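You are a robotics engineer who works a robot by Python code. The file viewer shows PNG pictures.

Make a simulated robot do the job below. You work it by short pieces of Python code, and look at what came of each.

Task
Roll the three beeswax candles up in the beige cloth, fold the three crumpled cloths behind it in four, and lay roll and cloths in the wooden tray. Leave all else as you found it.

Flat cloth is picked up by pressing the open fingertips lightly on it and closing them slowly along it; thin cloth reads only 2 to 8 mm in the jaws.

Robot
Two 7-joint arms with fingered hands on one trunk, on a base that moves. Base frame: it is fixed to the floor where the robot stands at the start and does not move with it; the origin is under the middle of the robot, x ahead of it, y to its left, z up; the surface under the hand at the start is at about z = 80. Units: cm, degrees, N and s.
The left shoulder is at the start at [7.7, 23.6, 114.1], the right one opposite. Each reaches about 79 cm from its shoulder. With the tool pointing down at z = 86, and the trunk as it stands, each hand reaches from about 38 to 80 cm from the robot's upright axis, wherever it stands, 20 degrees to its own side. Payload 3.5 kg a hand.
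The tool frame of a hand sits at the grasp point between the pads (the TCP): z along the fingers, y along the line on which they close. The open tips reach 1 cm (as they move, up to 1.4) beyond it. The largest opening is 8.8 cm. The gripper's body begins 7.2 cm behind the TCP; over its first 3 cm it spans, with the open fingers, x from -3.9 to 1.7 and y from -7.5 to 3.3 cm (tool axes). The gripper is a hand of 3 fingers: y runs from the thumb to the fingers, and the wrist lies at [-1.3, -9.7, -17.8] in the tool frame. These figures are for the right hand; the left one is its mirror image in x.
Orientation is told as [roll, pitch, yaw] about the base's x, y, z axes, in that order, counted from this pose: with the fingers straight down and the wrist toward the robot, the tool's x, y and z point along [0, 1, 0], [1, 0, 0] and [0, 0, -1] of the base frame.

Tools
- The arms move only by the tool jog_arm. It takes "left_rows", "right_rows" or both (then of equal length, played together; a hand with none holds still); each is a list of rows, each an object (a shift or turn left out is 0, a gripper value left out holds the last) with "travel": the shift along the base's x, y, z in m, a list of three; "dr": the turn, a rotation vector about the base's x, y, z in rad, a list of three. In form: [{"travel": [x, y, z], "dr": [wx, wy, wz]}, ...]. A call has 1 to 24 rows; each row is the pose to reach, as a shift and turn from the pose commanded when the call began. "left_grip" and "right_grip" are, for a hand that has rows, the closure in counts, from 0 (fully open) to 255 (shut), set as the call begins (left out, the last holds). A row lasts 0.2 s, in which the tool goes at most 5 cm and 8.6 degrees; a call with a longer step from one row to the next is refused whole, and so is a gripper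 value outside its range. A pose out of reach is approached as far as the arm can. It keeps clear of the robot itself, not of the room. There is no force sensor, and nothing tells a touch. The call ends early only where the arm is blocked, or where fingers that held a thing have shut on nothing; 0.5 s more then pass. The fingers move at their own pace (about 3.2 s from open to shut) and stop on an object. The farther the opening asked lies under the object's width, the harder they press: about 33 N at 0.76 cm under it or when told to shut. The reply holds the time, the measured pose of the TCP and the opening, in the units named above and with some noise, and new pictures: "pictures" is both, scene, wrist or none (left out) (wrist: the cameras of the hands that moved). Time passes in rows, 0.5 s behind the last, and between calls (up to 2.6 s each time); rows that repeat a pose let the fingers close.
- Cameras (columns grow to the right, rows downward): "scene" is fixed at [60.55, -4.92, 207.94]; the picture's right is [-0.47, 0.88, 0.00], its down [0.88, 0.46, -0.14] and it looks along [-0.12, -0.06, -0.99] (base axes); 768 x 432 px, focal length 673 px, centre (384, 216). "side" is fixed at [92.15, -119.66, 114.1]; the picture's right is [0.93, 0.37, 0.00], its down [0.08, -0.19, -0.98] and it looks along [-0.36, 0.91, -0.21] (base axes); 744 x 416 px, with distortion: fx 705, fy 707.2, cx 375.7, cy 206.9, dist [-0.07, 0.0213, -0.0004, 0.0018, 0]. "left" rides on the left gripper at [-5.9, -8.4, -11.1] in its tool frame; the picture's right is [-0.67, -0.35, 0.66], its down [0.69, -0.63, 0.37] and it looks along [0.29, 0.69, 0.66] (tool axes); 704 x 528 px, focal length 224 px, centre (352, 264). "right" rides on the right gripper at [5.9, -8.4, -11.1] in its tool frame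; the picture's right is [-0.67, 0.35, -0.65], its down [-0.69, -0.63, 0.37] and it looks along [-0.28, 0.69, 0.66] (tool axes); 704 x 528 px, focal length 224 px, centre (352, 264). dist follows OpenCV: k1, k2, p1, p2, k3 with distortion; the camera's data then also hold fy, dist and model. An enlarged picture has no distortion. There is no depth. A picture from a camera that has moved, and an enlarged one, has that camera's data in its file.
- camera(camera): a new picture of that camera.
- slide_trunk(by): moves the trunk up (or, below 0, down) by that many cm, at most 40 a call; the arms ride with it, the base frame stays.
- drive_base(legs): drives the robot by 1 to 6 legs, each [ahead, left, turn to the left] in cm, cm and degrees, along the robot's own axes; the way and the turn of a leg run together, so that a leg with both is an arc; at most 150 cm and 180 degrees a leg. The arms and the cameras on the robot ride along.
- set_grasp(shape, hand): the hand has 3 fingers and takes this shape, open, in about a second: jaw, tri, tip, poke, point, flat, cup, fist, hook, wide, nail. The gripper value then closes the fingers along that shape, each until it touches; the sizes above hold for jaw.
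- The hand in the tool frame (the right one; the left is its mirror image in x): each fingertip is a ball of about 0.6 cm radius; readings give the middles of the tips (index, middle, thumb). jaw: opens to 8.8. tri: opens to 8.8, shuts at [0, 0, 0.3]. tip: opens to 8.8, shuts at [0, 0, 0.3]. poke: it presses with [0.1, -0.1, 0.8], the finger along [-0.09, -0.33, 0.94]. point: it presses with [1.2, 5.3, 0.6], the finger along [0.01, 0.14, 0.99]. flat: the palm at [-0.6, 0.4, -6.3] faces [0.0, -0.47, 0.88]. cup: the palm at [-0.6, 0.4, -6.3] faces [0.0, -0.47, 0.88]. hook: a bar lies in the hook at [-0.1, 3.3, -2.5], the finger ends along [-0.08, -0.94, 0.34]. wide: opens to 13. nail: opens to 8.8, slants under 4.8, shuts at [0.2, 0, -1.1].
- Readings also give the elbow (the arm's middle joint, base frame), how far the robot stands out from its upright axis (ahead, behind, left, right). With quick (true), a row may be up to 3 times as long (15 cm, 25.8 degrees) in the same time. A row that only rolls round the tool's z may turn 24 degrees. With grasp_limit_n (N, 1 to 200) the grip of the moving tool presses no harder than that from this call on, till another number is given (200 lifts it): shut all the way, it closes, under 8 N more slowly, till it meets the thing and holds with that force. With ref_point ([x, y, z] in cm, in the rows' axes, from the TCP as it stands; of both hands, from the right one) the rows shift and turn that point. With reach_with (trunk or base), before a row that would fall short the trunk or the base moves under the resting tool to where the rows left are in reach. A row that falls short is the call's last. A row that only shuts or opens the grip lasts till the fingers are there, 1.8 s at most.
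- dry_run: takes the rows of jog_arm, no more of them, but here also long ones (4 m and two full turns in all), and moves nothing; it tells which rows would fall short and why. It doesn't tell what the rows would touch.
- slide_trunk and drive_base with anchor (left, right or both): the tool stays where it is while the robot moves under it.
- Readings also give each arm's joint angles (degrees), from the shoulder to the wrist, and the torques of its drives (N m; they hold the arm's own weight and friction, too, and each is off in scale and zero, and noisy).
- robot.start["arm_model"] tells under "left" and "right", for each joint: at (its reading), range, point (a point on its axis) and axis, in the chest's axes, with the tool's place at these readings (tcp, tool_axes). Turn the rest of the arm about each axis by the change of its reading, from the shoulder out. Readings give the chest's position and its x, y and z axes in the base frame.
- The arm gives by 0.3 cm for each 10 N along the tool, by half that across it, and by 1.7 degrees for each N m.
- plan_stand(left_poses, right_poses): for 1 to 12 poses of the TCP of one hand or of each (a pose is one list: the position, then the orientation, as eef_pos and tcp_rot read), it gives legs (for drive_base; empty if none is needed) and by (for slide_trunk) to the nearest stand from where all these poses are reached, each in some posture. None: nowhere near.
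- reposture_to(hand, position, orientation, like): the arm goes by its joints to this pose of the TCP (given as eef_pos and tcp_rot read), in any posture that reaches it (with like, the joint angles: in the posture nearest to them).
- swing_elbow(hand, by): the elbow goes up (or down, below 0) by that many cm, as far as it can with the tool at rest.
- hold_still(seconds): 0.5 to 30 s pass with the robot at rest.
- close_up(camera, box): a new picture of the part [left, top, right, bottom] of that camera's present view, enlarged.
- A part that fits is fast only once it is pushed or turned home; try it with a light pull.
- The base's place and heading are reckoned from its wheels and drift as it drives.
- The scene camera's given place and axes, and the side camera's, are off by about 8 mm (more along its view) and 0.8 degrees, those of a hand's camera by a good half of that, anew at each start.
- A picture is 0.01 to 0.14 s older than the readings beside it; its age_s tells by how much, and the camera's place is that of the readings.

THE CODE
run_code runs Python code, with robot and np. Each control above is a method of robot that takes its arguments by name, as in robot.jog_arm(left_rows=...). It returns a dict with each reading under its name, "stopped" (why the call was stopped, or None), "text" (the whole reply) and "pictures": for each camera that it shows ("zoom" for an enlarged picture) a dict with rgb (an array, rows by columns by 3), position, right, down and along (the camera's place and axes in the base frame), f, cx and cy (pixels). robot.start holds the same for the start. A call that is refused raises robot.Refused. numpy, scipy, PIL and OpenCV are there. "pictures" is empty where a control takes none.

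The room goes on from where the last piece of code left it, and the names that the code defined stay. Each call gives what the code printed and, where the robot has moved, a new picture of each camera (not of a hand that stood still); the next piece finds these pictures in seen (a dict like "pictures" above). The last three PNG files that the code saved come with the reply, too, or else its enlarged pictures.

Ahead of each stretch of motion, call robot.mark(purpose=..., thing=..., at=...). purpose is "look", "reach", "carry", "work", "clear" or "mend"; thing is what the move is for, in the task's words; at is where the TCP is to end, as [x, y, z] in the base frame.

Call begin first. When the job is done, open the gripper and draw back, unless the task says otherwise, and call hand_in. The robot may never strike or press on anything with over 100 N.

Request:
begin()

```text
The code runs in /workdir/runs/start0.
time_s: 0.0
left_eef_pos: [51.53, 7.24, 100.92]
left_tcp_rot: [0.0, 0.0, 0.0]
left_gripper_width: 8.78
left_shape: jaw
left_fingertips: [[-0.5, 4.87, 0.25], [0.91, 5.02, 0.37], [0.02, -4.97, 0.06]]
left_joint angles: [72.2, 36.1, -40.0, 112.7, 94.0, -137.6, 118.1]
left_joint torques: [13.53, 3.3, 5.57, 1.56, -0.46, -0.21, -0.05]
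left_elbow: [35.1, 33.3, 105.7]
right_eef_pos: [36.22, -32.44, 91.06]
right_tcp_rot: [0.0, 0.1, 0.2]
right_gripper_width: 8.75
right_shape: jaw
right_fingertips: [[0.45, 4.89, 0.2], [-0.92, 4.98, 0.3], [-0.02, -4.97, 0.09]]
right_joint angles: [-55.7, 109.3, 43.9, 141.6, 57.5, -55.0, 93.4]
right_joint torques: [3.88, 2.24, 4.42, -0.06, -0.22, 0.03, 0.04]
right_elbow: [9.2, -52.5, 122.4]
trunk travel left (down, up): [-21.4, 24.1]
robot x, y, heading: [-0.08, 0.09, -0.0]
stands out: [58.0, 23.0, 40.0, 60.0]
chest position: [1.94, -0.12, 113.63]
chest axes: [[0.9878, 0.0002, -0.156], [0.0, 1.0, 0.001], [0.156, -0.001, 0.9878]]
at 0 s; pictures: scene, right, left, side
```

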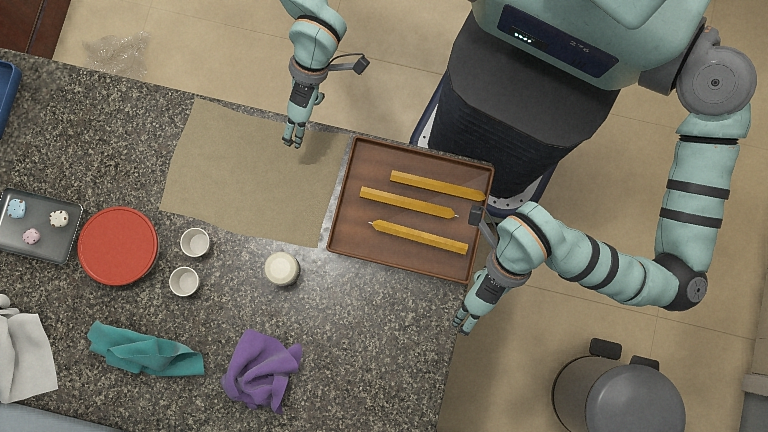

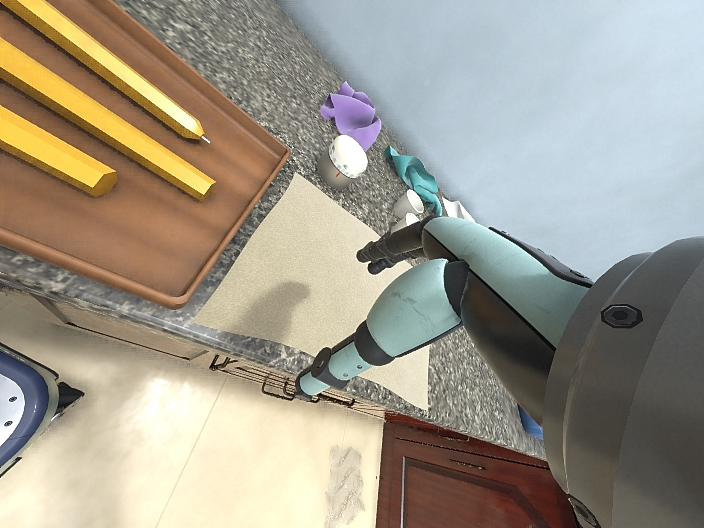

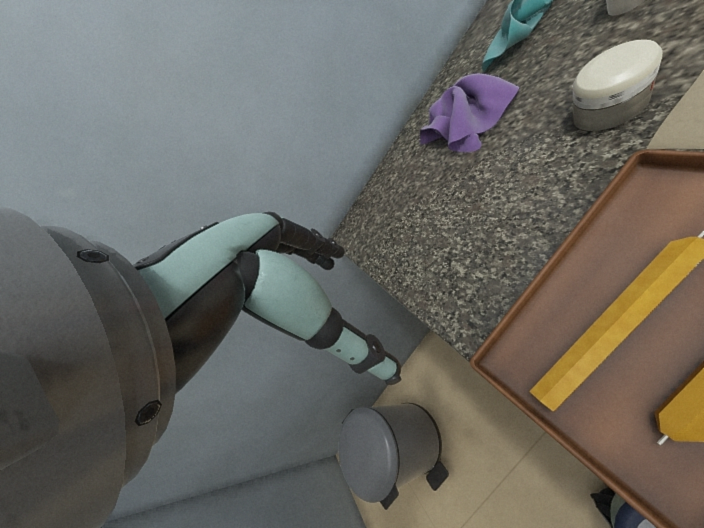

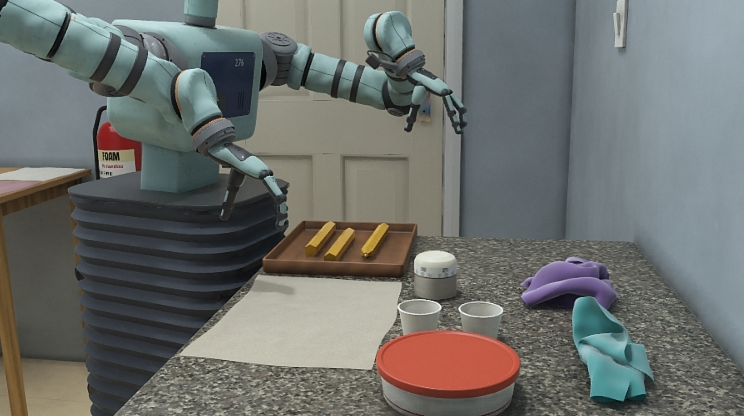

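```python
import numpy as np, cv2
from PIL import Image
S=robot.start
print(S.keys())
for k,v in S['pictures'].items():
    print(k,{a:(b if a!='rgb' else b.shape) for a,b in v.items()})
print(S['arm_model'])
def save(img,name):
    Image.fromarray(np.asarray(img).astype(np.uint8)).save(name)
r=robot.close_up(camera='scene',box=[0,160,384,432]); save(r['pictures']['zoom']['rgb'],'a.png'); print({a:(b if a!='rgb' else b.shape) for a,b in r['pictures']['zoom'].items()})
r=robot.close_up(camera='scene',box=[140,80,524,296]); save(r['pictures']['zoom']['rgb'],'b.png')
r=robot.close_up(camera='side',box=[372,200,744,416]); save(r['pictures']['zoom']['rgb'],'c.png')
```

```text
dict_keys(['stopped', 'text', 'time_s', 'left_eef_pos', 'left_tcp_rot', 'left_gripper_width', 'left_shape', 'left_fingertips', 'left_joint angles', 'left_joint torques', 'left_elbow', 'right_eef_pos', 'right_tcp_rot', 'right_gripper_width', 'right_shape', 'right_fingertips', 'right_joint angles', 'right_joint torques', 'right_elbow', 'trunk travel left (down, up)', 'robot x, y, heading', 'stands out', 'chest position', 'chest axes', 'pictures', 'arm_model'])
scene {'position': array([ 60.55,  -4.92, 207.94]), 'right': array([-0.4663,  0.8846,  0.    ]), 'down': array([ 0.8763,  0.4619, -0.1373]), 'along': array([-0.1214, -0.064 , -0.9905]), 'f': 672.6, 'cx': 384.0, 'cy': 216.0, 'age_s': 0.101, 'rgb': (432, 768, 3)}
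right {'position': array([ 27.92, -26.62, 102.04]), 'right': array([ 0.353 , -0.6684,  0.6547]), 'down': array([-0.6274, -0.6882, -0.3643]), 'along': array([ 0.6941, -0.2821, -0.6624]), 'f': 224.1, 'cx': 352.0, 'cy': 264.0, 'age_s': 0.082, 'rgb': (528, 704, 3)}
left {'position': array([ 43.23,   1.33, 111.97]), 'right': array([-0.3482, -0.6706, -0.655 ]), 'down': array([-0.6305,  0.6846, -0.3657]), 'along': array([ 0.6936,  0.2856, -0.6613]), 'f': 224.1, 'cx': 352.0, 'cy': 264.0, 'age_s': 0.104, 'rgb': (528, 704, 3)}
side {'position': array([  92.15, -119.66,  114.1 ]), 'right': array([0.9286, 0.3711, 0.    ]), 'down': array([ 0.077 , -0.1927, -0.9782]), 'along': array([-0.363 ,  0.9084, -0.2075]), 'f': 705.0, 'cx': 375.7, 'cy': 206.9, 'fy': 707.2, 'dist': array([-0.07  ,  0.0213, -0.0004,  0.0018,  0.    ]), 'model': 'radial', 'age_s': 0.086, 'rgb': (416, 744, 3)}
{'left': {'at': [72.15, 36.12, -39.98, 112.69, 93.95, -137.56, 118.11], 'range': [[-66.0, 170.0], [-23.0, 147.0], [-147.0, 147.0], [2.0, 144.0], [-164.0, 164.0], [-164.0, 164.0], [-172.0, 172.0]], 'point': [[3.68, 17.42, 0.07], [5.57, 23.75, 1.39], [13.71, 27.32, -0.23], [33.95, 33.41, -2.68], [37.3, 25.64, 1.85], [38.29, 8.75, 11.41], [42.25, 8.74, 7.59]], 'axis': [[0.0007, -0.9556, -0.2946], [0.3039, -0.2804, 0.9105], [-0.9009, -0.3953, 0.179], [0.042, -0.49, -0.8707], [-0.0509, 0.8693, -0.4917], [-0.89, 0.4079, -0.204], [-0.7204, 0.0013, 0.6936]], 'slides': [False, False, False, False, False, False, False], 'tcp': [50.66, 7.45, -4.62], 'tool_axes': [[0.0002, 1.0, -0.0017], [0.9875, 0.0001, 0.1579], [0.1579, -0.0017, -0.9875]]}, 'right': {'at': [-55.66, 109.31, 43.87, 141.56, 57.53, -54.98, 93.44], 'range': [[-66.0, 170.0], [-23.0, 147.0], [-147.0, 147.0], [2.0, 144.0], [-164.0, 164.0], [-164.0, 164.0], [-172.0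, 172.0]], 'point': [[3.67, -17.19, 0.1], [2.03, -23.67, 0.93], [2.29, -32.23, 3.79], [5.74, -52.33, 9.88], [13.37, -47.52, 6.59], [24.75, -33.53, -0.65], [28.7, -33.52, -4.47]], 'axis': [[-0.001, -0.955, 0.2965], [-0.5662, 0.2449, 0.7871], [0.0295, -0.9482, 0.3163], [0.2015, 0.3155, 0.9273], [0.5856, 0.7201, -0.3723], [0.9602, 0.0554, 0.2739], [0.7191, 0.0009, -0.6949]], 'slides': [False, False, False, False, False, False, False], 'tcp': [37.09, -32.25, -16.7], 'tool_axes': [[-0.003, 1.0, -0.0018], [0.9877, 0.0032, 0.1561], [0.1561, -0.0013, -0.9877]]}}
{'position': array([ 60.55,  -4.92, 207.94]), 'right': array([-0.4663,  0.8846,  0.    ]), 'down': array([ 0.8763,  0.4619, -0.1373]), 'along': array([-0.1214, -0.064 , -0.9905]), 'f': 1068.2, 'cx': 609.9, 'cy': 88.9, 'age_s': 0.101, 'rgb': (432, 768, 3)}
at 0 s; pictures: a.png, b.png, c.png
```

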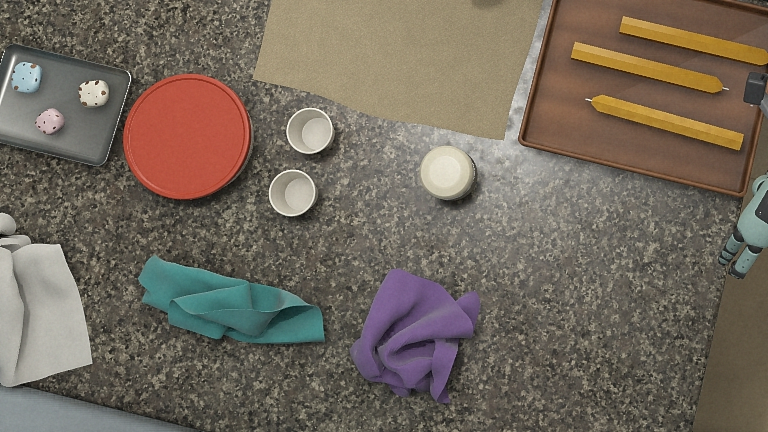

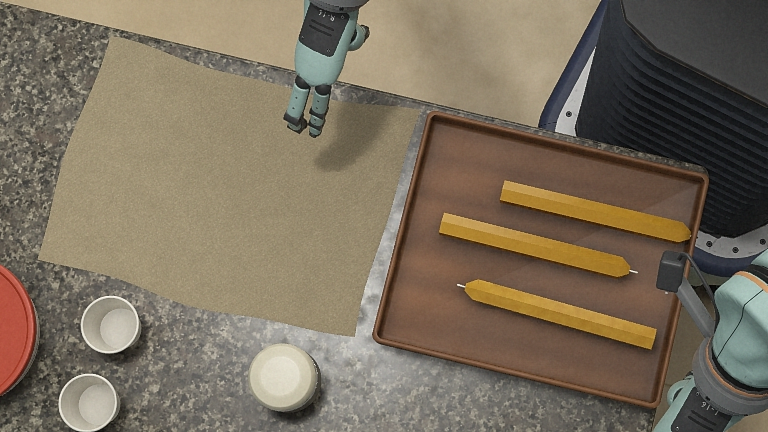

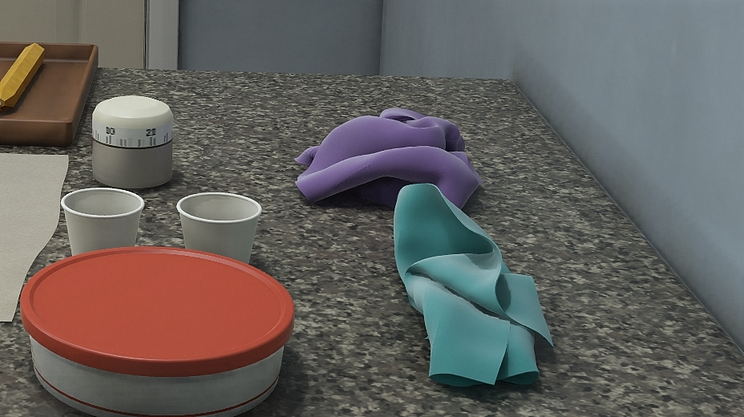

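```python
def proj(c,P):
    P=np.asarray(P,float); d=P-c['position']
    x=d@c['right'];y=d@c['down'];z=d@c['along']
    z=np.where(z<1e-3,np.nan,z)
    x=x/z;y=y/z
    if 'dist' in c and c.get('dist') is not None:
        k1,k2,p1,p2,k3=c['dist'];r2=x*x+y*y
        f=1+k1*r2+k2*r2*r2+k3*r2**3
        x,y=x*f+2*p1*x*y+p2*(r2+2*x*x),y*f+p1*(r2+2*y*y)+2*p2*x*y
    return np.stack([c['cx']+c['f']*x,c['cy']+c.get('fy',c['f'])*y],-1)
def ray(c,u,v):
    x=(u-c['cx'])/c['f'];y=(v-c['cy'])/c.get('fy',c['f'])
    if 'dist' in c and c.get('dist') is not None:
        K=np.array([[c['f'],0,c['cx']],[0,c.get('fy',c['f']),c['cy']],[0,0,1.]])
        x,y=cv2.undistortPoints(np.array([[[u,v]]],float),K,np.array(c['dist']))[0,0]
    d=c['along']+x*c['right']+y*c['down'];return d/np.linalg.norm(d)
def hit(c,u,v,z=80):
    d=ray(c,u,v);return c['position']+d*(z-c['position'][2])/d[2]
def tri(obs):
    A=np.zeros((3,3));b=np.zeros(3)
    for c,u,v in obs:
        d=ray(c,u,v);M=np.eye(3)-np.outer(d,d);A+=M;b+=M@c['position']
    p=np.linalg.solve(A,b)
    return p,[round(float(np.linalg.norm(np.cross(p-c['position'],ray(c,u,v)))),2) for c,u,v in obs]
def ortho(c,xr,yr,z=80,s=8,grid=10):
    # picture: up = +x, left=+y
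    xs=np.arange(xr[1],xr[0],-1/s);ys=np.arange(yr[1],yr[0],-1/s)
    X,Y=np.meshgrid(xs,ys,indexing='ij')
    uv=np.nan_to_num(proj(c,np.stack([X,Y,np.full_like(X,z)],-1)),nan=-1).astype(np.float32)
    im=cv2.remap(np.ascontiguousarray(c['rgb']),uv[...,0],uv[...,1],cv2.INTER_CUBIC)
    if grid:
        ov=im.copy()
        for x in range(int(np.ceil(xr[0]/grid)*grid),int(xr[1])+1,grid):
            r=int((xr[1]-x)*s);cv2.line(ov,(0,r),(im.shape[1],r),(0,255,255),1);cv2.putText(im,str(x),(2,r-2),0,0.45,(255,255,0),1);cv2.putText(ov,str(x),(2,r-2),0,0.45,(255,255,0),1)
        for y in range(int(np.ceil(yr[0]/grid)*grid),int(yr[1])+1,grid):
            q=int((yr[1]-y)*s);cv2.line(ov,(q,0),(q,im.shape[0]),(0,255,255),1);cv2.putText(im,str(y),(q+2,12),0,0.45,(255,255,0),1);cv2.putText(ov,str(y),(q+2,12),0,0.45,(255,255,0),1)
        im=cv2.addWeighted(im,0.7,ov,0.3,0)
    return im
P=S['pictures']
save(ortho(P['scene'],(0,115),(-110,40),s=7),'a.png')
save(ortho(P['right'],(0,115),(-110,40),s=7),'b.png')
save(ortho(P['left'],(0,115),(-110,40),s=7),'c.png')
```

```text
at 0 s; pictures: a.png, b.png, c.png
```

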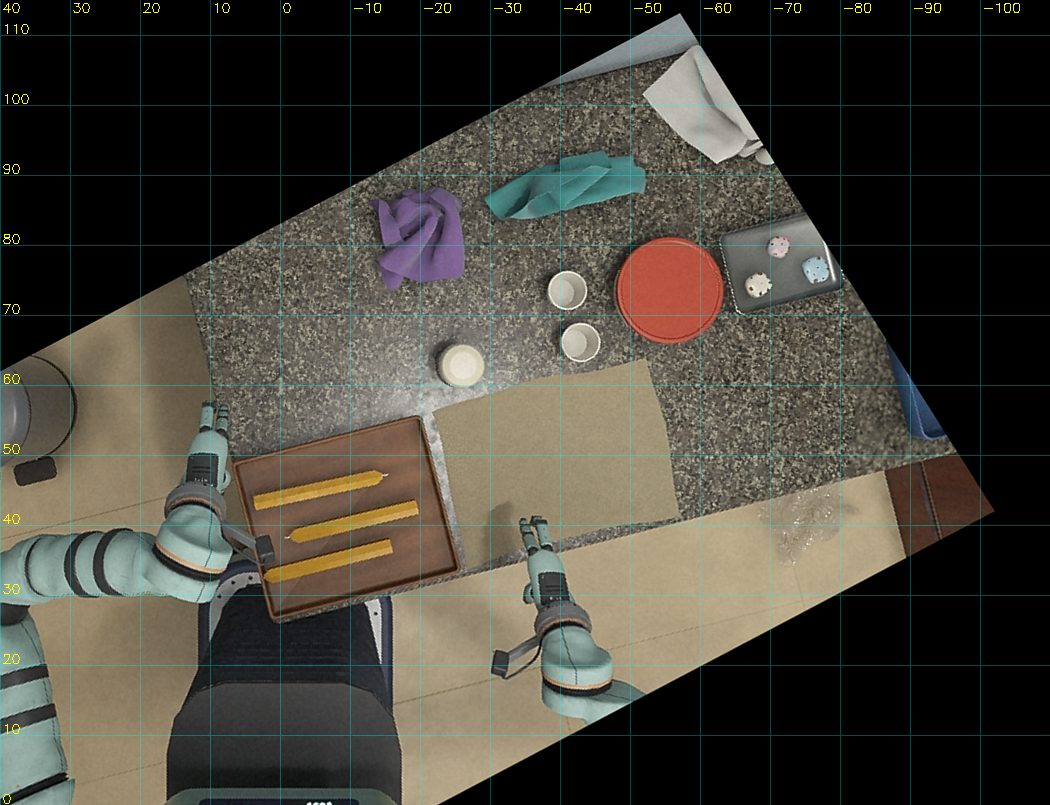

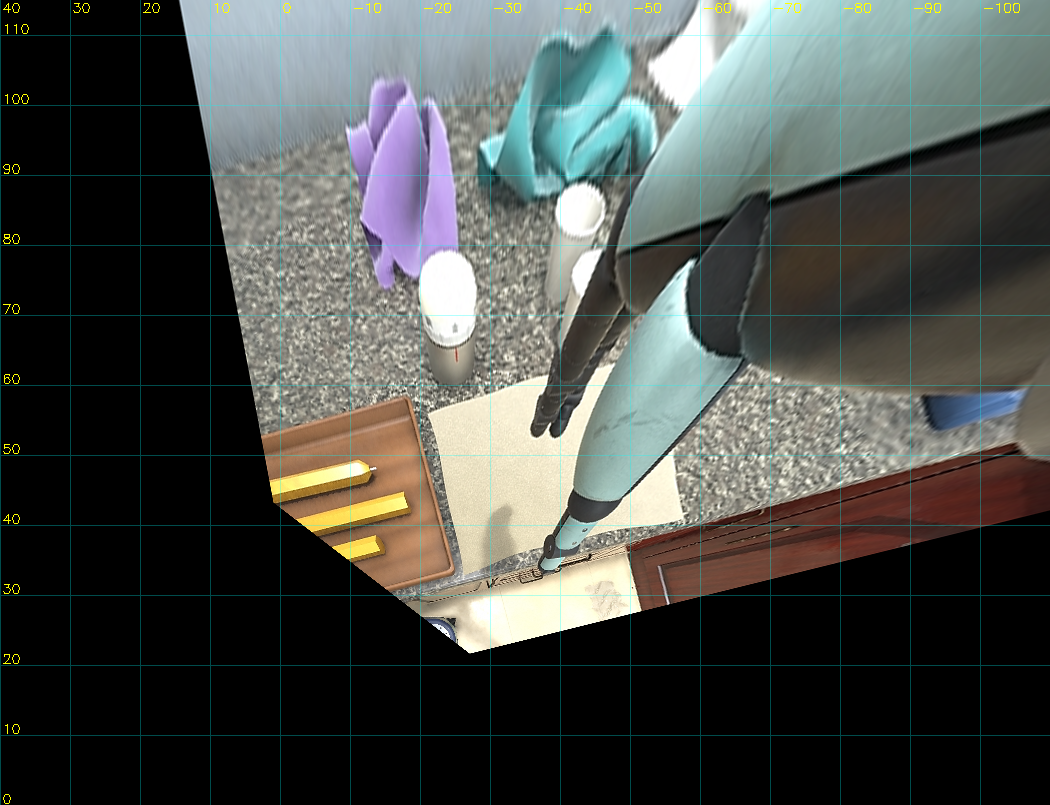

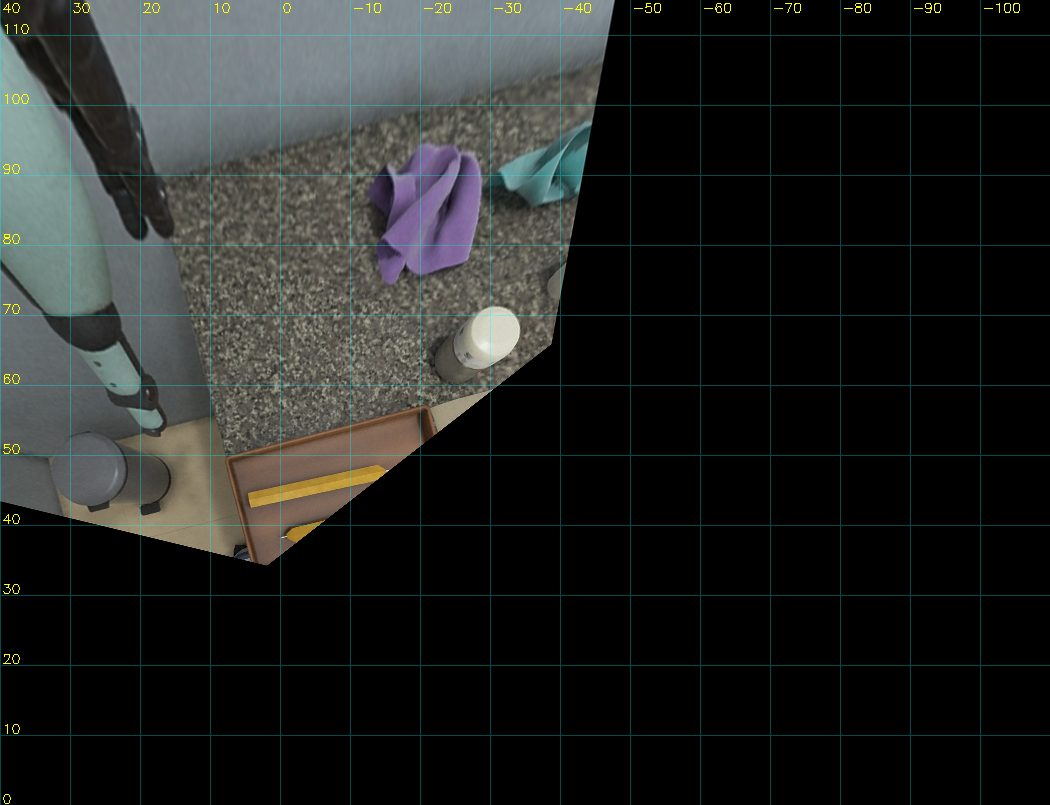

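```python
def zoom(cam,box,name=None):
    z=robot.close_up(camera=cam,box=[float(b) for b in box])['pictures']['zoom']
    if name: save(z['rgb'],name)
    return z
z1=zoom('scene',[180,325,350,420],'a.png')
z2=zoom('scene',[70,305,220,390],'b.png')
z3=zoom('scene',[0,285,220,410],'c.png')
```

```text
at 0 s; pictures: a.png, b.png, c.png
```

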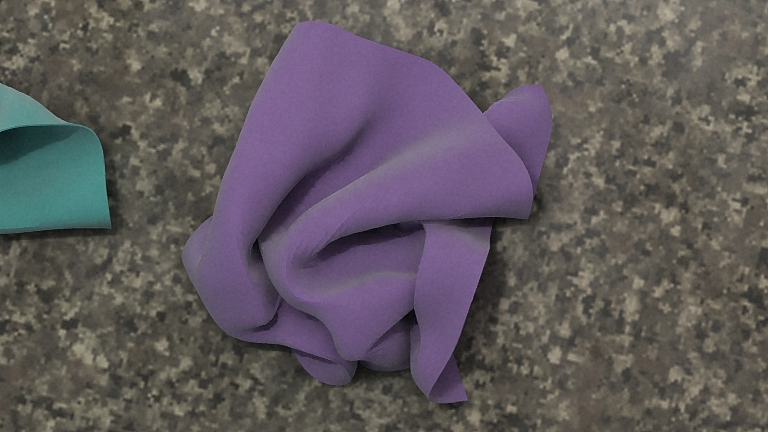

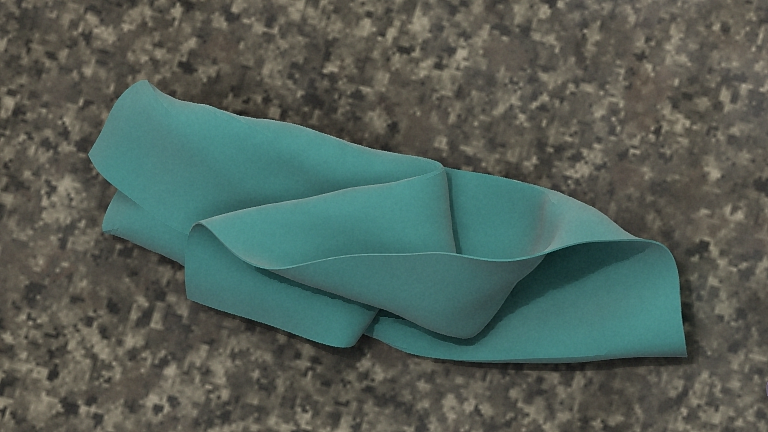

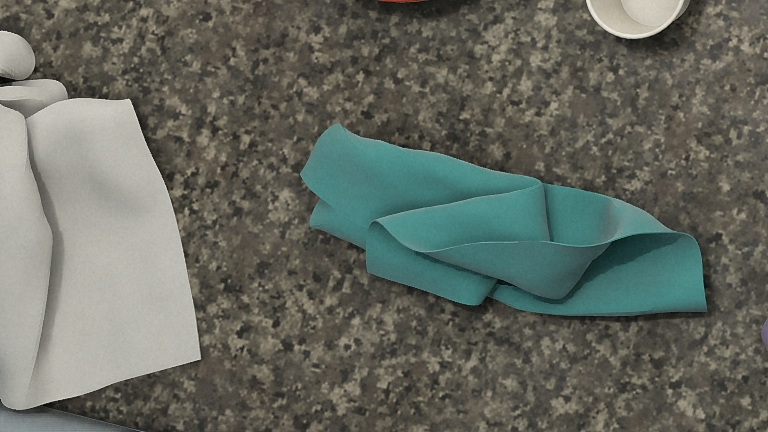

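```python
zs=zoom('scene',[320,130,510,290],'a.png')
zd=zoom('side',[240,200,480,310],'b.png')
zr=zoom('right',[0,0,400,350],'c.png')
for z in (zs,zd,zr): print(z['rgb'].shape,z['f'],z['cx'],z['cy'],z['along'])
```

```text
(432, 768, 3) 1815.9 300.3 232.2 [-0.1214 -0.064  -0.9905]
(417, 744, 3) 2176.7 421.2 59.5 [-0.363   0.9084 -0.2075]
(528, 704, 3) 338.1 531.0 398.3 [ 0.6941 -0.2821 -0.6624]
at 0 s; pictures: a.png, b.png, c.png
```

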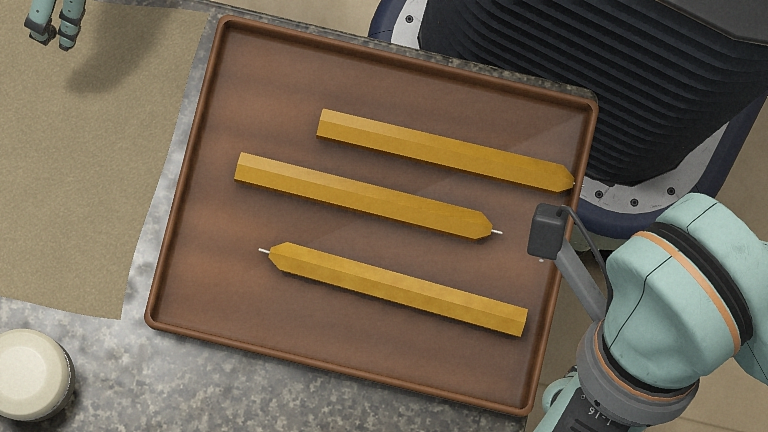

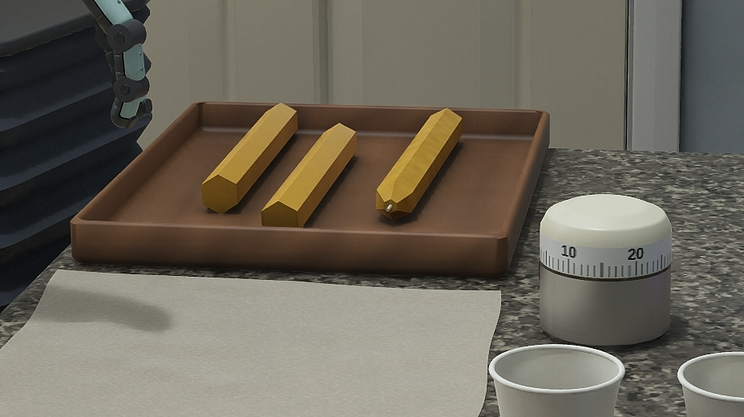

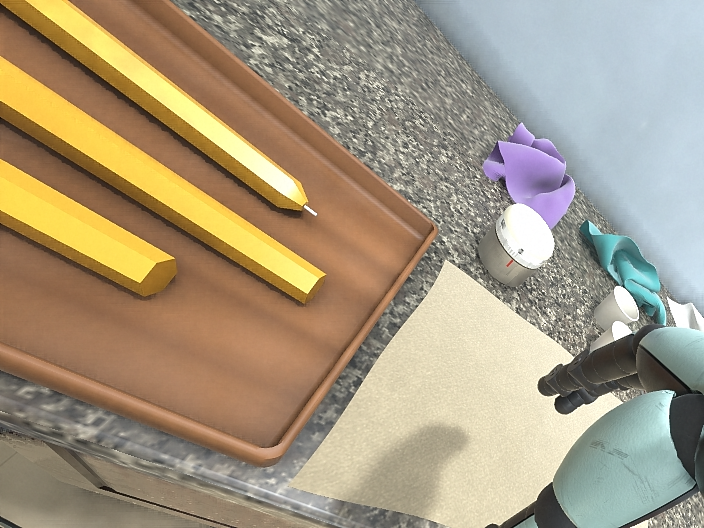

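```python
zd2=zoom('side',[290,220,400,282],'a.png')
zr2=zoom('right',[70,110,250,245],'b.png')
for nm,o in dict(
 clothFL=[(zs,121,319),(zd,501,291),(zr,446,261)],
 clothNL=[(zs,208,14),(zd,55,270),(zr,290,487)],
 wick3=[(zs,259,250),(zd,388,209),(zr,316,213)],
 trayFR=[(zs,148,321),(zd,507,238),(zr,436,229)],
).items():
    print(nm,tri(o),[tri([o[i],o[j]])[0].round(2) for i,j in((0,1),(0,2),(1,2))], [hit(*q).round(2) for q in o])
```

```text
clothFL (array([ 56.54826579, -21.21939491,  79.82058287]), [0.43, 0.57, 0.31]) [array([ 56.69, -21.35,  80.11]), array([ 56.2 , -21.36,  79.77]), array([ 56.79, -20.95,  79.66])] [array([ 56.26, -21.51,  80.  ]), array([ 57.04, -20.98,  80.  ]), array([ 55.84, -21.25,  80.  ])]
clothNL (array([ 33.67268759, -26.28751368,  79.73792894]), [0.32, 0.63, 0.68]) [array([ 34.14, -26.38,  80.07]), array([ 33.42, -26.59,  78.23]), array([ 33.52, -26.02,  79.66])] [array([ 33.89, -26.52,  80.  ]), array([ 34.38, -26.27,  80.  ]), array([ 32.92, -26.37,  80.  ])]
wick3 (array([ 47.60962809, -14.55026697,  81.40326409]), [0.53, 0.58, 0.52]) [array([ 47.92, -14.9 ,  81.76]), array([ 47.28, -14.73,  81.37]), array([ 47.7 , -13.93,  81.14])] [array([ 47.37, -15.19,  80.  ]), array([45.98, -9.23, 80.  ]), array([ 48.32, -13.58,  80.  ])]
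trayFR (array([ 55.96625083, -19.10208473,  81.94992941]), [0.58, 0.69, 0.35]) [array([ 56.13, -19.3 ,  82.26]), array([ 55.49, -19.28,  81.99]), array([ 56.3 , -18.7 ,  81.74])] [array([ 55.49, -19.75,  80.  ]), array([ 54.21, -12.14,  80.  ]), array([ 58.1 , -18.31,  80.  ])]
at 0 s; pictures: a.png, b.png
```

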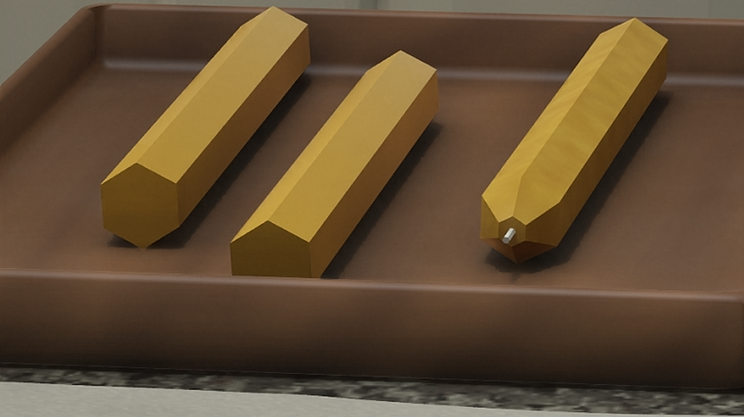

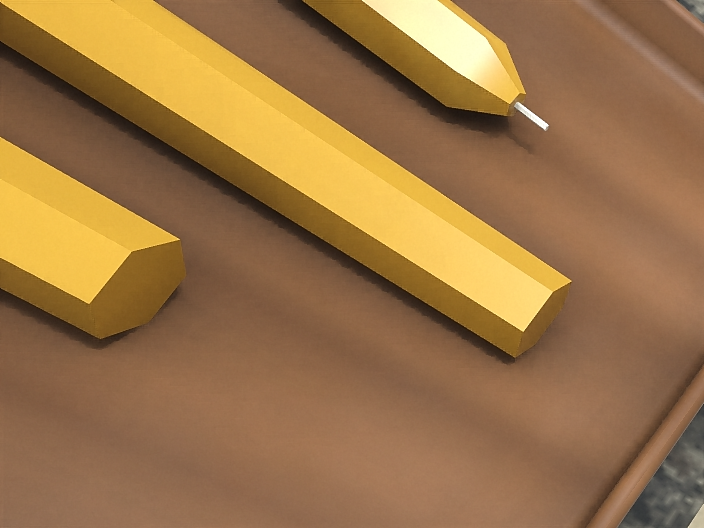

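```python
from scipy.spatial.transform import Rotation as Rot
from scipy.optimize import least_squares
SZ={'scene':(768,432),'side':(744,416),'left':(704,528),'right':(704,528)}
def shot(cam,pt,rad,base=None):
    c=base if base is not None else robot.camera(camera=cam)['pictures'][cam]
    pts=np.array(pt)+np.array([[a,b,0] for a in(-rad,rad) for b in(-rad,rad)])
    uv=proj(c,pts);W,H=SZ[cam]
    if np.isnan(uv).any(): return None
    lo=np.maximum(uv.min(0),0);hi=np.minimum(uv.max(0),[W,H])
    if (hi-lo).min()<6: return None
    m=(lo+hi)/2;h=np.maximum((hi-lo)/2,[W/12,H/12]);m=np.clip(m,h,np.array([W,H])-h)
    return zoom(cam,[*(m-h),*(m+h)])
def patch(c,pt,rad,s=10,z=80):
    g=ortho(c,(pt[0]-rad,pt[0]+rad),(pt[1]-rad,pt[1]+rad),z=z,s=s,grid=0)
    g=cv2.cvtColor(g,cv2.COLOR_RGB2GRAY).astype(np.float32)
    return cv2.GaussianBlur(g,(0,0),1.5)-cv2.GaussianBlur(g,(0,0),10)
def match(cA,cB,pt,rad=3,sr=3,s=10):
    A=patch(cA,pt,rad,s);B=patch(cB,pt,rad+sr,s)
    m=cv2.matchTemplate(B,A,cv2.TM_CCOEFF_NORMED)
    _,mx,_,(j,i)=cv2.minMaxLoc(m)
    if not(0<i<m.shape[0]-1 and 0<j<m.shape[1]-1): return 0,None
    di=(m[i-1,j]-m[i+1,j])/(2*(m[i-1,j]-2*m[i,j]+m[i+1,j]));dj=(m[i,j-1]-m[i,j+1])/(2*(m[i,j-1]-2*m[i,j]+m[i,j+1]))
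    return mx,np.array([pt[0]-((i+di)/s-sr),pt[1]-((j+dj)/s-sr),80])
pts=[(55,5),(57,-3),(60,-12),(65,5),(67,-3),(70,-10),(74,6),(78,-3),(70,-20),(65,-32),(72,-31),(80,-33),(55,-62),(48,-62),(50,-72),(62,-62),(85,-55),(62,-17),(58,-70),(92,-24)]
MATCH=[]
for p in pts:
    p3=[*p,80.]
    cs=shot('scene',p3,7,P['scene'])
    for cam in('side','left','right'):
        cb=shot(cam,p3,7,P[cam])
        if cb is None: continue
        sc,q=match(cs,cb,p3)
        print(p,cam,round(sc,2),None if q is None else (q-p3).round(2))
        if sc>0.45: MATCH.append((cam,cs,proj(cs,p3),cb,proj(cb,q)))
```

```text
(55, 5) side 0.78 [0.79 1.04 0.  ]
(55, 5) left 0.85 [0.2  0.61 0.  ]
(55, 5) right 0 None
(57, -3) side 0.22 [0.84 1.   0.  ]
(57, -3) left 0.96 [0.27 0.52 0.  ]
(57, -3) right 0.87 [-0.73  0.58  0.  ]
(60, -12) side 0.18 [2.74 1.18 0.  ]
(60, -12) left 0.9 [0.36 0.38 0.  ]
(60, -12) right 0.87 [-0.51  0.56  0.  ]
(65, 5) side 0.95 [0.87 1.19 0.  ]
(65, 5) left 0.95 [0.36 0.66 0.  ]
(65, 5) right 0.22 [-0.67  0.57  0.  ]
(67, -3) side 0.94 [0.85 0.93 0.  ]
(67, -3) left 0.95 [0.44 0.53 0.  ]
(67, -3) right 0.94 [-0.46  0.71  0.  ]
(70, -10) side 0.95 [0.86 0.77 0.  ]
(70, -10) left 0.95 [0.55 0.42 0.  ]
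(70, -10) right 0.95 [-0.2   0.69  0.  ]
(74, 6) side 0.94 [0.96 1.26 0.  ]
(74, 6) left 0.96 [0.53 0.69 0.  ]
(74, 6) right 0.29 [-0.38  0.87  0.  ]
(78, -3) side 0.2 [0.97 1.06 0.  ]
(78, -3) left 0.94 [0.67 0.55 0.  ]
(78, -3) right 0.9 [-0.06  0.87  0.  ]
(70, -20) side 0.94 [0.82 0.51 0.  ]
(70, -20) left 0.93 [0.62 0.23 0.  ]
(70, -20) right 0.36 [0.02 0.58 0.  ]
(65, -32) side 0.33 [0.72 0.23 0.  ]
(65, -32) left 0.22 [2.35 0.17 0.  ]
(65, -32) right 0.89 [0.06 0.2  0.  ]
(72, -31) side 0.31 [0.08 1.7  0.  ]
(72, -31) left 0.52 [0.74 0.01 0.  ]
(72, -31) right 0.72 [0.39 0.24 0.  ]
(80, -33) side 0.94 [0.83 0.29 0.  ]
(80, -33) left 0.91 [ 0.91 -0.05  0.  ]
(80, -33) right 0.86 [0.86 0.21 0.  ]
(55, -62) side 0.98 [ 0.69 -0.22  0.  ]
(55, -62) right 0.57 [ 0.14 -1.03  0.  ]
(48, -62) side 0.97 [ 0.73 -0.24  0.  ]
(48, -62) right 0.88 [-0.15 -0.91  0.  ]
(50, -72) side 0.25 [-0.82  0.67  0.  ]
(50, -72) right 0.88 [ 0.09 -1.47  0.  ]
(62, -62) side 0.77 [ 0.68 -0.22  0.  ]
(62, -62) right 0.23 [ 0.61 -1.18  0.  ]
(85, -55) side 0.58 [ 0.71 -0.02  0.  ]
(85, -55) right 0 None
(62, -17) side 0.33 [0.88 0.6  0.  ]
(62, -17) left 0.8 [0.42 0.29 0.  ]
(62, -17) right 0.79 [-0.35  0.53  0.  ]
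(58, -70) side 0 None
(58, -70) right 0.81 [ 0.5 -1.5  0. ]
(92, -24) side 0.72 [1.   0.58 0.  ]
(92, -24) left 0.32 [1.39 0.19 0.  ]
(92, -24) right 0.35 [1.5  0.38 0.  ]
at 0 s; pictures: 084_zoom.png, 085_zoom.png, 086_zoom.png
```

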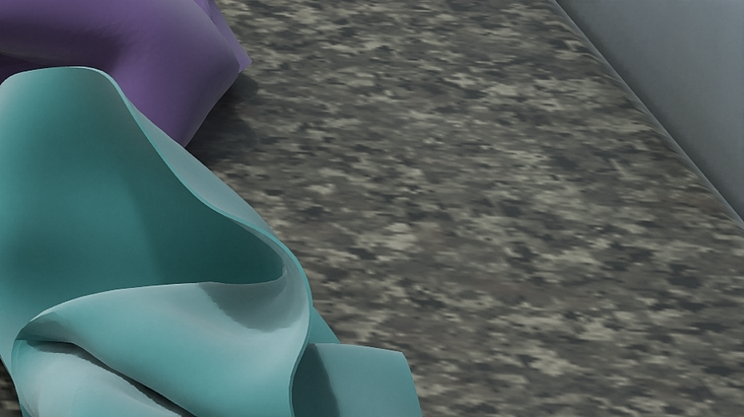

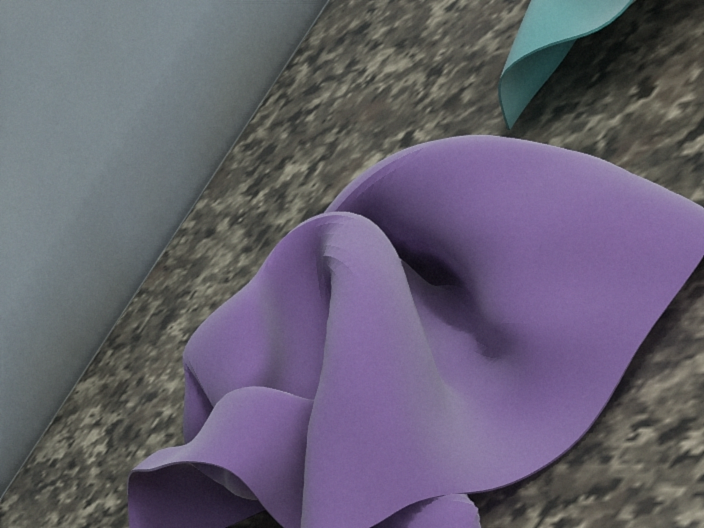

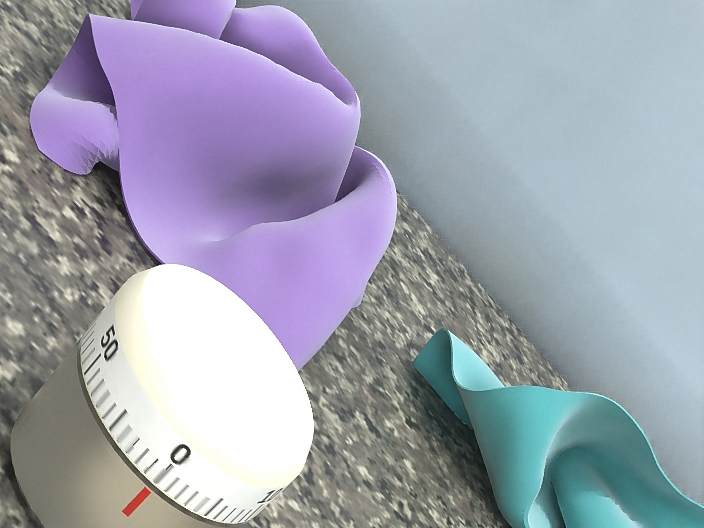

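```python
CAMS=['scene','side','left','right']
CAL={k:np.zeros(6) for k in CAMS}; ZT=80.
def slim(c): return {k:v for k,v in c.items() if k!='rgb'}
def fix(c,cam,cal=None):
    d=(cal or CAL)[cam];c2=dict(c)
    R=np.stack([c['right'],c['down'],c['along']],1)
    u,_,vt=np.linalg.svd(R);R=u@vt
    c2['position']=c['position']+R@d[:3]
    R2=R@Rot.from_rotvec(np.radians(d[3:])).as_matrix()
    c2['right'],c2['down'],c2['along']=R2.T
    return c2
OBS=[]
for cam,cs,u1,cb,u2 in MATCH:
    a=hit(cs,*u1);b=hit(cb,*u2)
    OBS.append(('scene',slim(cs),u1,cam,slim(cb),u2))
KNOWN=[] # (cam,c,uv,point,sigma)
def ba(verbose=True):
    global CAL,ZT
    def res(x):
        cal={k:x[6*i:6*i+6] for i,k in enumerate(CAMS)};z=x[-1];r=[]
        for k1,c1,u1,k2,c2,u2 in OBS:
            a=hit(fix(c1,k1,cal),*u1,z);b=hit(fix(c2,k2,cal),*u2,z)
            r+=list((a-b)[:2]/0.07)
        for k,c,uv,p,sg in KNOWN:
            cc=fix(c,k,cal);r+=list(np.cross(np.array(p)-cc['position'],ray(cc,*uv))/sg)
        for k in CAMS:
            s=0.5 if k in('scene','side') else 0.3
            r+=list(cal[k]/np.array([s,s,s*1.6,s,s,s]))
        r.append((z-80)/0.5)
        return np.array(r)
    x0=np.concatenate([CAL[k] for k in CAMS]+[[ZT]])
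    o=least_squares(res,x0,loss='soft_l1',f_scale=2)
    CAL={k:o.x[6*i:6*i+6] for i,k in enumerate(CAMS)};ZT=o.x[-1]
    if verbose:
        sd=np.sqrt(np.diag(np.linalg.inv(o.jac.T@o.jac)))
        for i,k in enumerate(CAMS):print(k,CAL[k].round(2),sd[6*i:6*i+6].round(2))
        print('ZT',ZT,sd[-1],'rms',np.sqrt(np.mean(o.fun[:2*len(OBS)]**2))*0.07,len(OBS))
ba()
zf=zoom('scene',[240,90,368,162],'a.png');zg=zoom('scene',[420,280,548,352],'b.png')
zh=zoom('side',[180,130,340,240],'c.png')
def Rtool(rpy):
    return Rot.from_euler('xyz',rpy,degrees=True).as_matrix()@np.array([[0,1,0],[1,0,0],[0,0,-1.]]).T
def tips(r,h): return np.array(r[h+'_eef_pos'])+np.array(r[h+'_fingertips'])@Rtool(r[h+'_tcp_rot']).T
for z,cam,h,n in((zf,'scene','right','a.png'),(zg,'scene','left','b.png'),(zh,'side','right','c.png')):
    im=z['rgb'].copy()
    for q in proj(fix(z,cam),tips(S,h)): cv2.circle(im,tuple(int(round(t)) for t in q),int(0.6*z['f']/110),(255,0,0),1)
    save(im,n)
```

```text
scene [ 0.11 -0.05 -0.99  0.06  0.19 -0.08] [0.4  0.38 0.61 0.17 0.19 0.17]
side [-0.03 -0.27  0.31 -0.15 -0.49  0.26] [0.36 0.25 0.62 0.03 0.17 0.06]
left [ 0.33  0.23 -0.15 -0.17  0.11  0.3 ] [0.26 0.24 0.28 0.18 0.17 0.13]
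right [ 0.19 -0.23  0.57 -0.26 -0.63  0.36] [0.22 0.24 0.27 0.13 0.11 0.11]
ZT 79.88363162741797 0.25829878057126615 rms 0.012528014034810787 37
at 0 s; pictures: a.png, b.png, c.png
```

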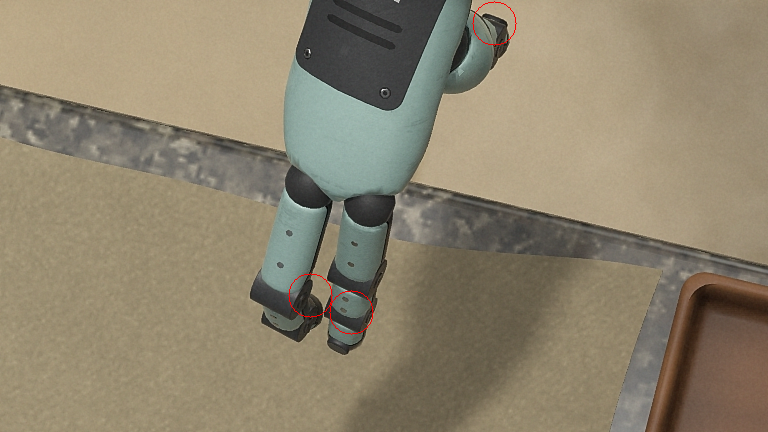

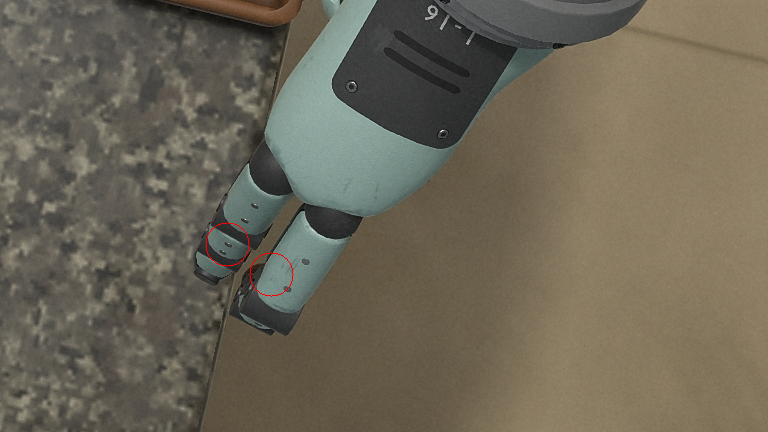

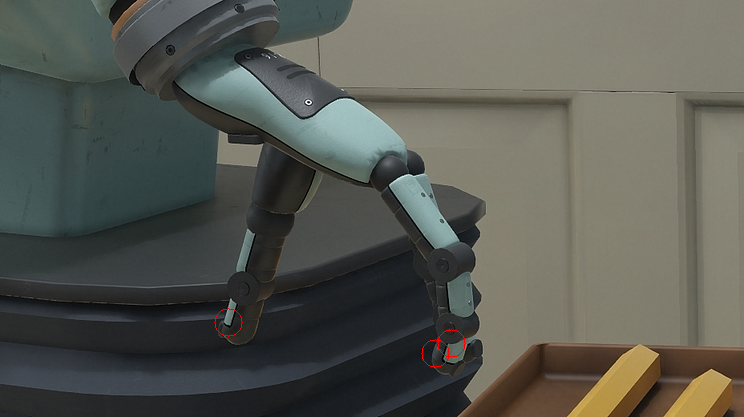

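```python
def mark(z,cam,pts,rad=0.6,col=(255,0,0),im=None):
    im=z['rgb'].copy() if im is None else im;c=fix(z,cam)
    for p in pts:
        q=proj(c,p)
        if np.isnan(q).any(): continue
        d=(np.array(p)-c['position'])@c['along']
        cv2.circle(im,tuple(int(round(t)) for t in q),max(1,int(rad*z['f']/d)),col,1)
        cv2.circle(im,tuple(int(round(t)) for t in q),1,col,-1)
    return im
zi=zoom('right',[270,230,430,410]);zj=zoom('left',[270,220,430,400]);zk=zoom('side',[200,180,324,250])
save(mark(zi,'right',tips(S,'right')),'a.png');save(mark(zj,'left',tips(S,'left')),'b.png');save(mark(zk,'side',tips(S,'right')),'c.png')
```

```text
at 0 s; pictures: a.png, b.png, c.png
```

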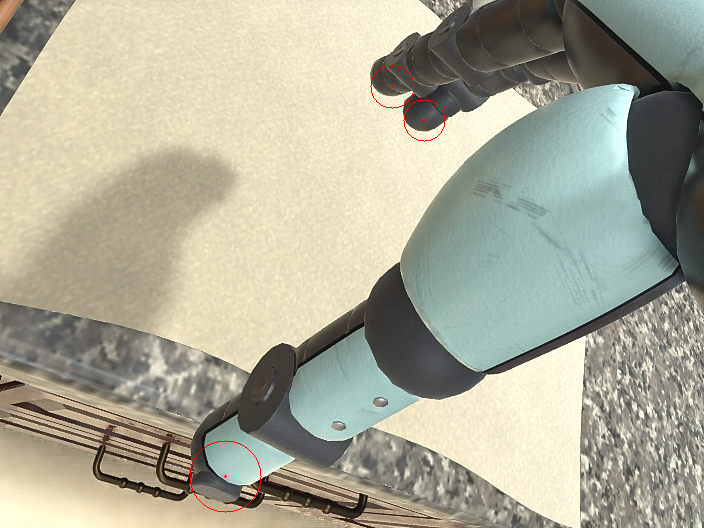

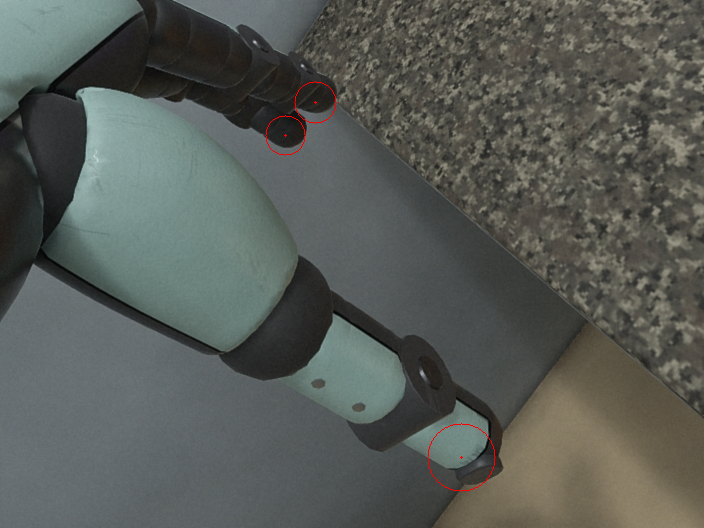

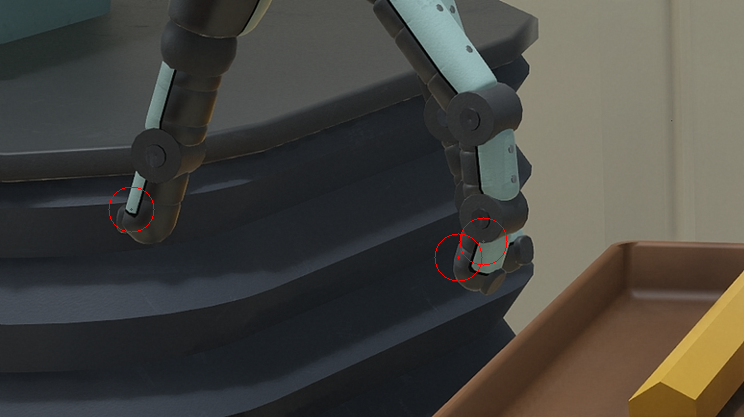

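```python
tr=tips(S,'right');tl=tips(S,'left')
KNOWN=[('right',slim(zi),(392,78),tr[0],.05),('right',slim(zi),(424,110),tr[1],.05),
('left',slim(zj),(316,93),tl[0],.05),('left',slim(zj),(285,128),tl[1],.05),
('side',slim(zk),(155,219),tr[2],.08),('side',slim(zk),(477,267),tr[1],.08)]
ba()
sc=fix(P['scene'],'scene')
e=[hit(sc,*q,ZT) for q in((0,48),(100,71),(230,102),(340,129))]
print(np.round(e,2))
for nm,o in dict(
 clothFL=[(zs,121,319),(zd,501,291),(zr,446,261)],
 clothNL=[(zs,208,14),(zd,55,270),(zr,290,487)],
 wick3=[(zs,259,250),(zd,388,209),(zr,316,213)],
).items():
    print(nm,tri([(fix(q[0],k),q[1],q[2]) for q,k in zip(o,('scene','side','right'))]))
a=hit(fix(zs,'scene'),222,16,82);b=hit(fix(zs,'scene'),598,97,82);print(a,b,np.degrees(np.arctan2(-(b-a)[0],(b-a)[1])))
d=e[-1]-e[0];print(np.degrees(np.arctan2(-d[0],d[1])))
```

```text
scene [ 0.31 -0.24 -1.31  0.19  0.2  -0.12] [0.4  0.37 0.27 0.16 0.18 0.13]
side [-0.39 -0.54  0.21 -0.16 -0.55  0.25] [0.25 0.07 0.32 0.03 0.13 0.05]
left [ 0.35  0.46 -0.62 -0.2   0.13  0.27] [0.07 0.07 0.13 0.18 0.15 0.08]
right [ 0.15  0.    0.07 -0.28 -0.62  0.34] [0.05 0.05 0.08 0.1  0.08 0.08]
ZT 80.07204612804303 0.06538346373588756 rms 0.014389622711178924 37
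[[ 49.9  -96.84  80.07]
 [ 44.63 -76.64  80.07]
 [ 38.03 -50.54  80.07]
 [ 32.65 -28.62  80.07]]
clothFL (array([ 55.48528599, -21.240575  ,  80.09820975]), [0.06, 0.06, 0.08])
clothNL (array([ 32.78183203, -26.33310241,  80.12701852]), [0.08, 0.1, 0.03])
wick3 (array([ 46.60969779, -14.67794865,  81.7610615 ]), [0.03, 0.05, 0.05])
[ 32.91553718 -25.02519903  82.        ] [25.55460435  1.56845189 82.        ] 15.471708700493558
14.192477788970239
at 0 s; pictures: none, as the robot has not moved
```

```python
TH=np.radians(14.3)
RW=np.array([[np.cos(TH),-np.sin(TH),0],[np.sin(TH),np.cos(TH),0],[0,0,1]])  # counter axes (u deep, v left) -> base
def W2B(p): return np.asarray(p,float)@RW.T
def B2W(p): return np.asarray(p,float)@RW
def camW(c,cam):
    c=fix(c,cam)
    for k in('position','right','down','along'): c[k]=B2W(c[k])
    return c
def gridim(im,ur,vr,s,grid):
    ov=im.copy()
    for x in range(int(np.ceil(ur[0]/grid)*grid),int(ur[1])+1,grid):
        r=int(round((ur[1]-x)*s));cv2.line(ov,(0,r),(im.shape[1],r),(0,255,255),1)
        for t in(im,ov):cv2.putText(t,str(x),(2,r-2),0,0.45,(255,255,0),1)
    for y in range(int(np.ceil(vr[0]/grid)*grid),int(vr[1])+1,grid):
        q=int(round((vr[1]-y)*s));cv2.line(ov,(q,0),(q,im.shape[0]),(0,255,255),1)
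        for t in(im,ov):cv2.putText(t,str(y),(q+2,12),0,0.45,(255,255,0),1)
    return cv2.addWeighted(im,0.75,ov,0.25,0)
tiles=[]
for x0 in range(0,768-191,144):
    for y0 in range(0,432-107,81):
        tiles.append(camW(zoom('scene',[x0,y0,x0+192,y0+108]),'scene'))
def mosaic(tiles,ur,vr,s,z):
    out=None
    for t in tiles:
        o=ortho(t,ur,vr,z=z,s=s,grid=0);t2=dict(t);m=np.zeros_like(t['rgb']);m[3:-3,3:-3]=255;t2['rgb']=m
        k=ortho(t2,ur,vr,z=z,s=s,grid=0)[...,0]>250
        if out is None: out=np.zeros_like(o)
        out[k]=o[k]
    return out
MAP=mosaic(tiles,(20,95),(-110,10),10,ZT)
save(gridim(MAP.copy(),(20,95),(-110,10),10,5),'a.png')
```

```text
at 0 s; pictures: a.png
```

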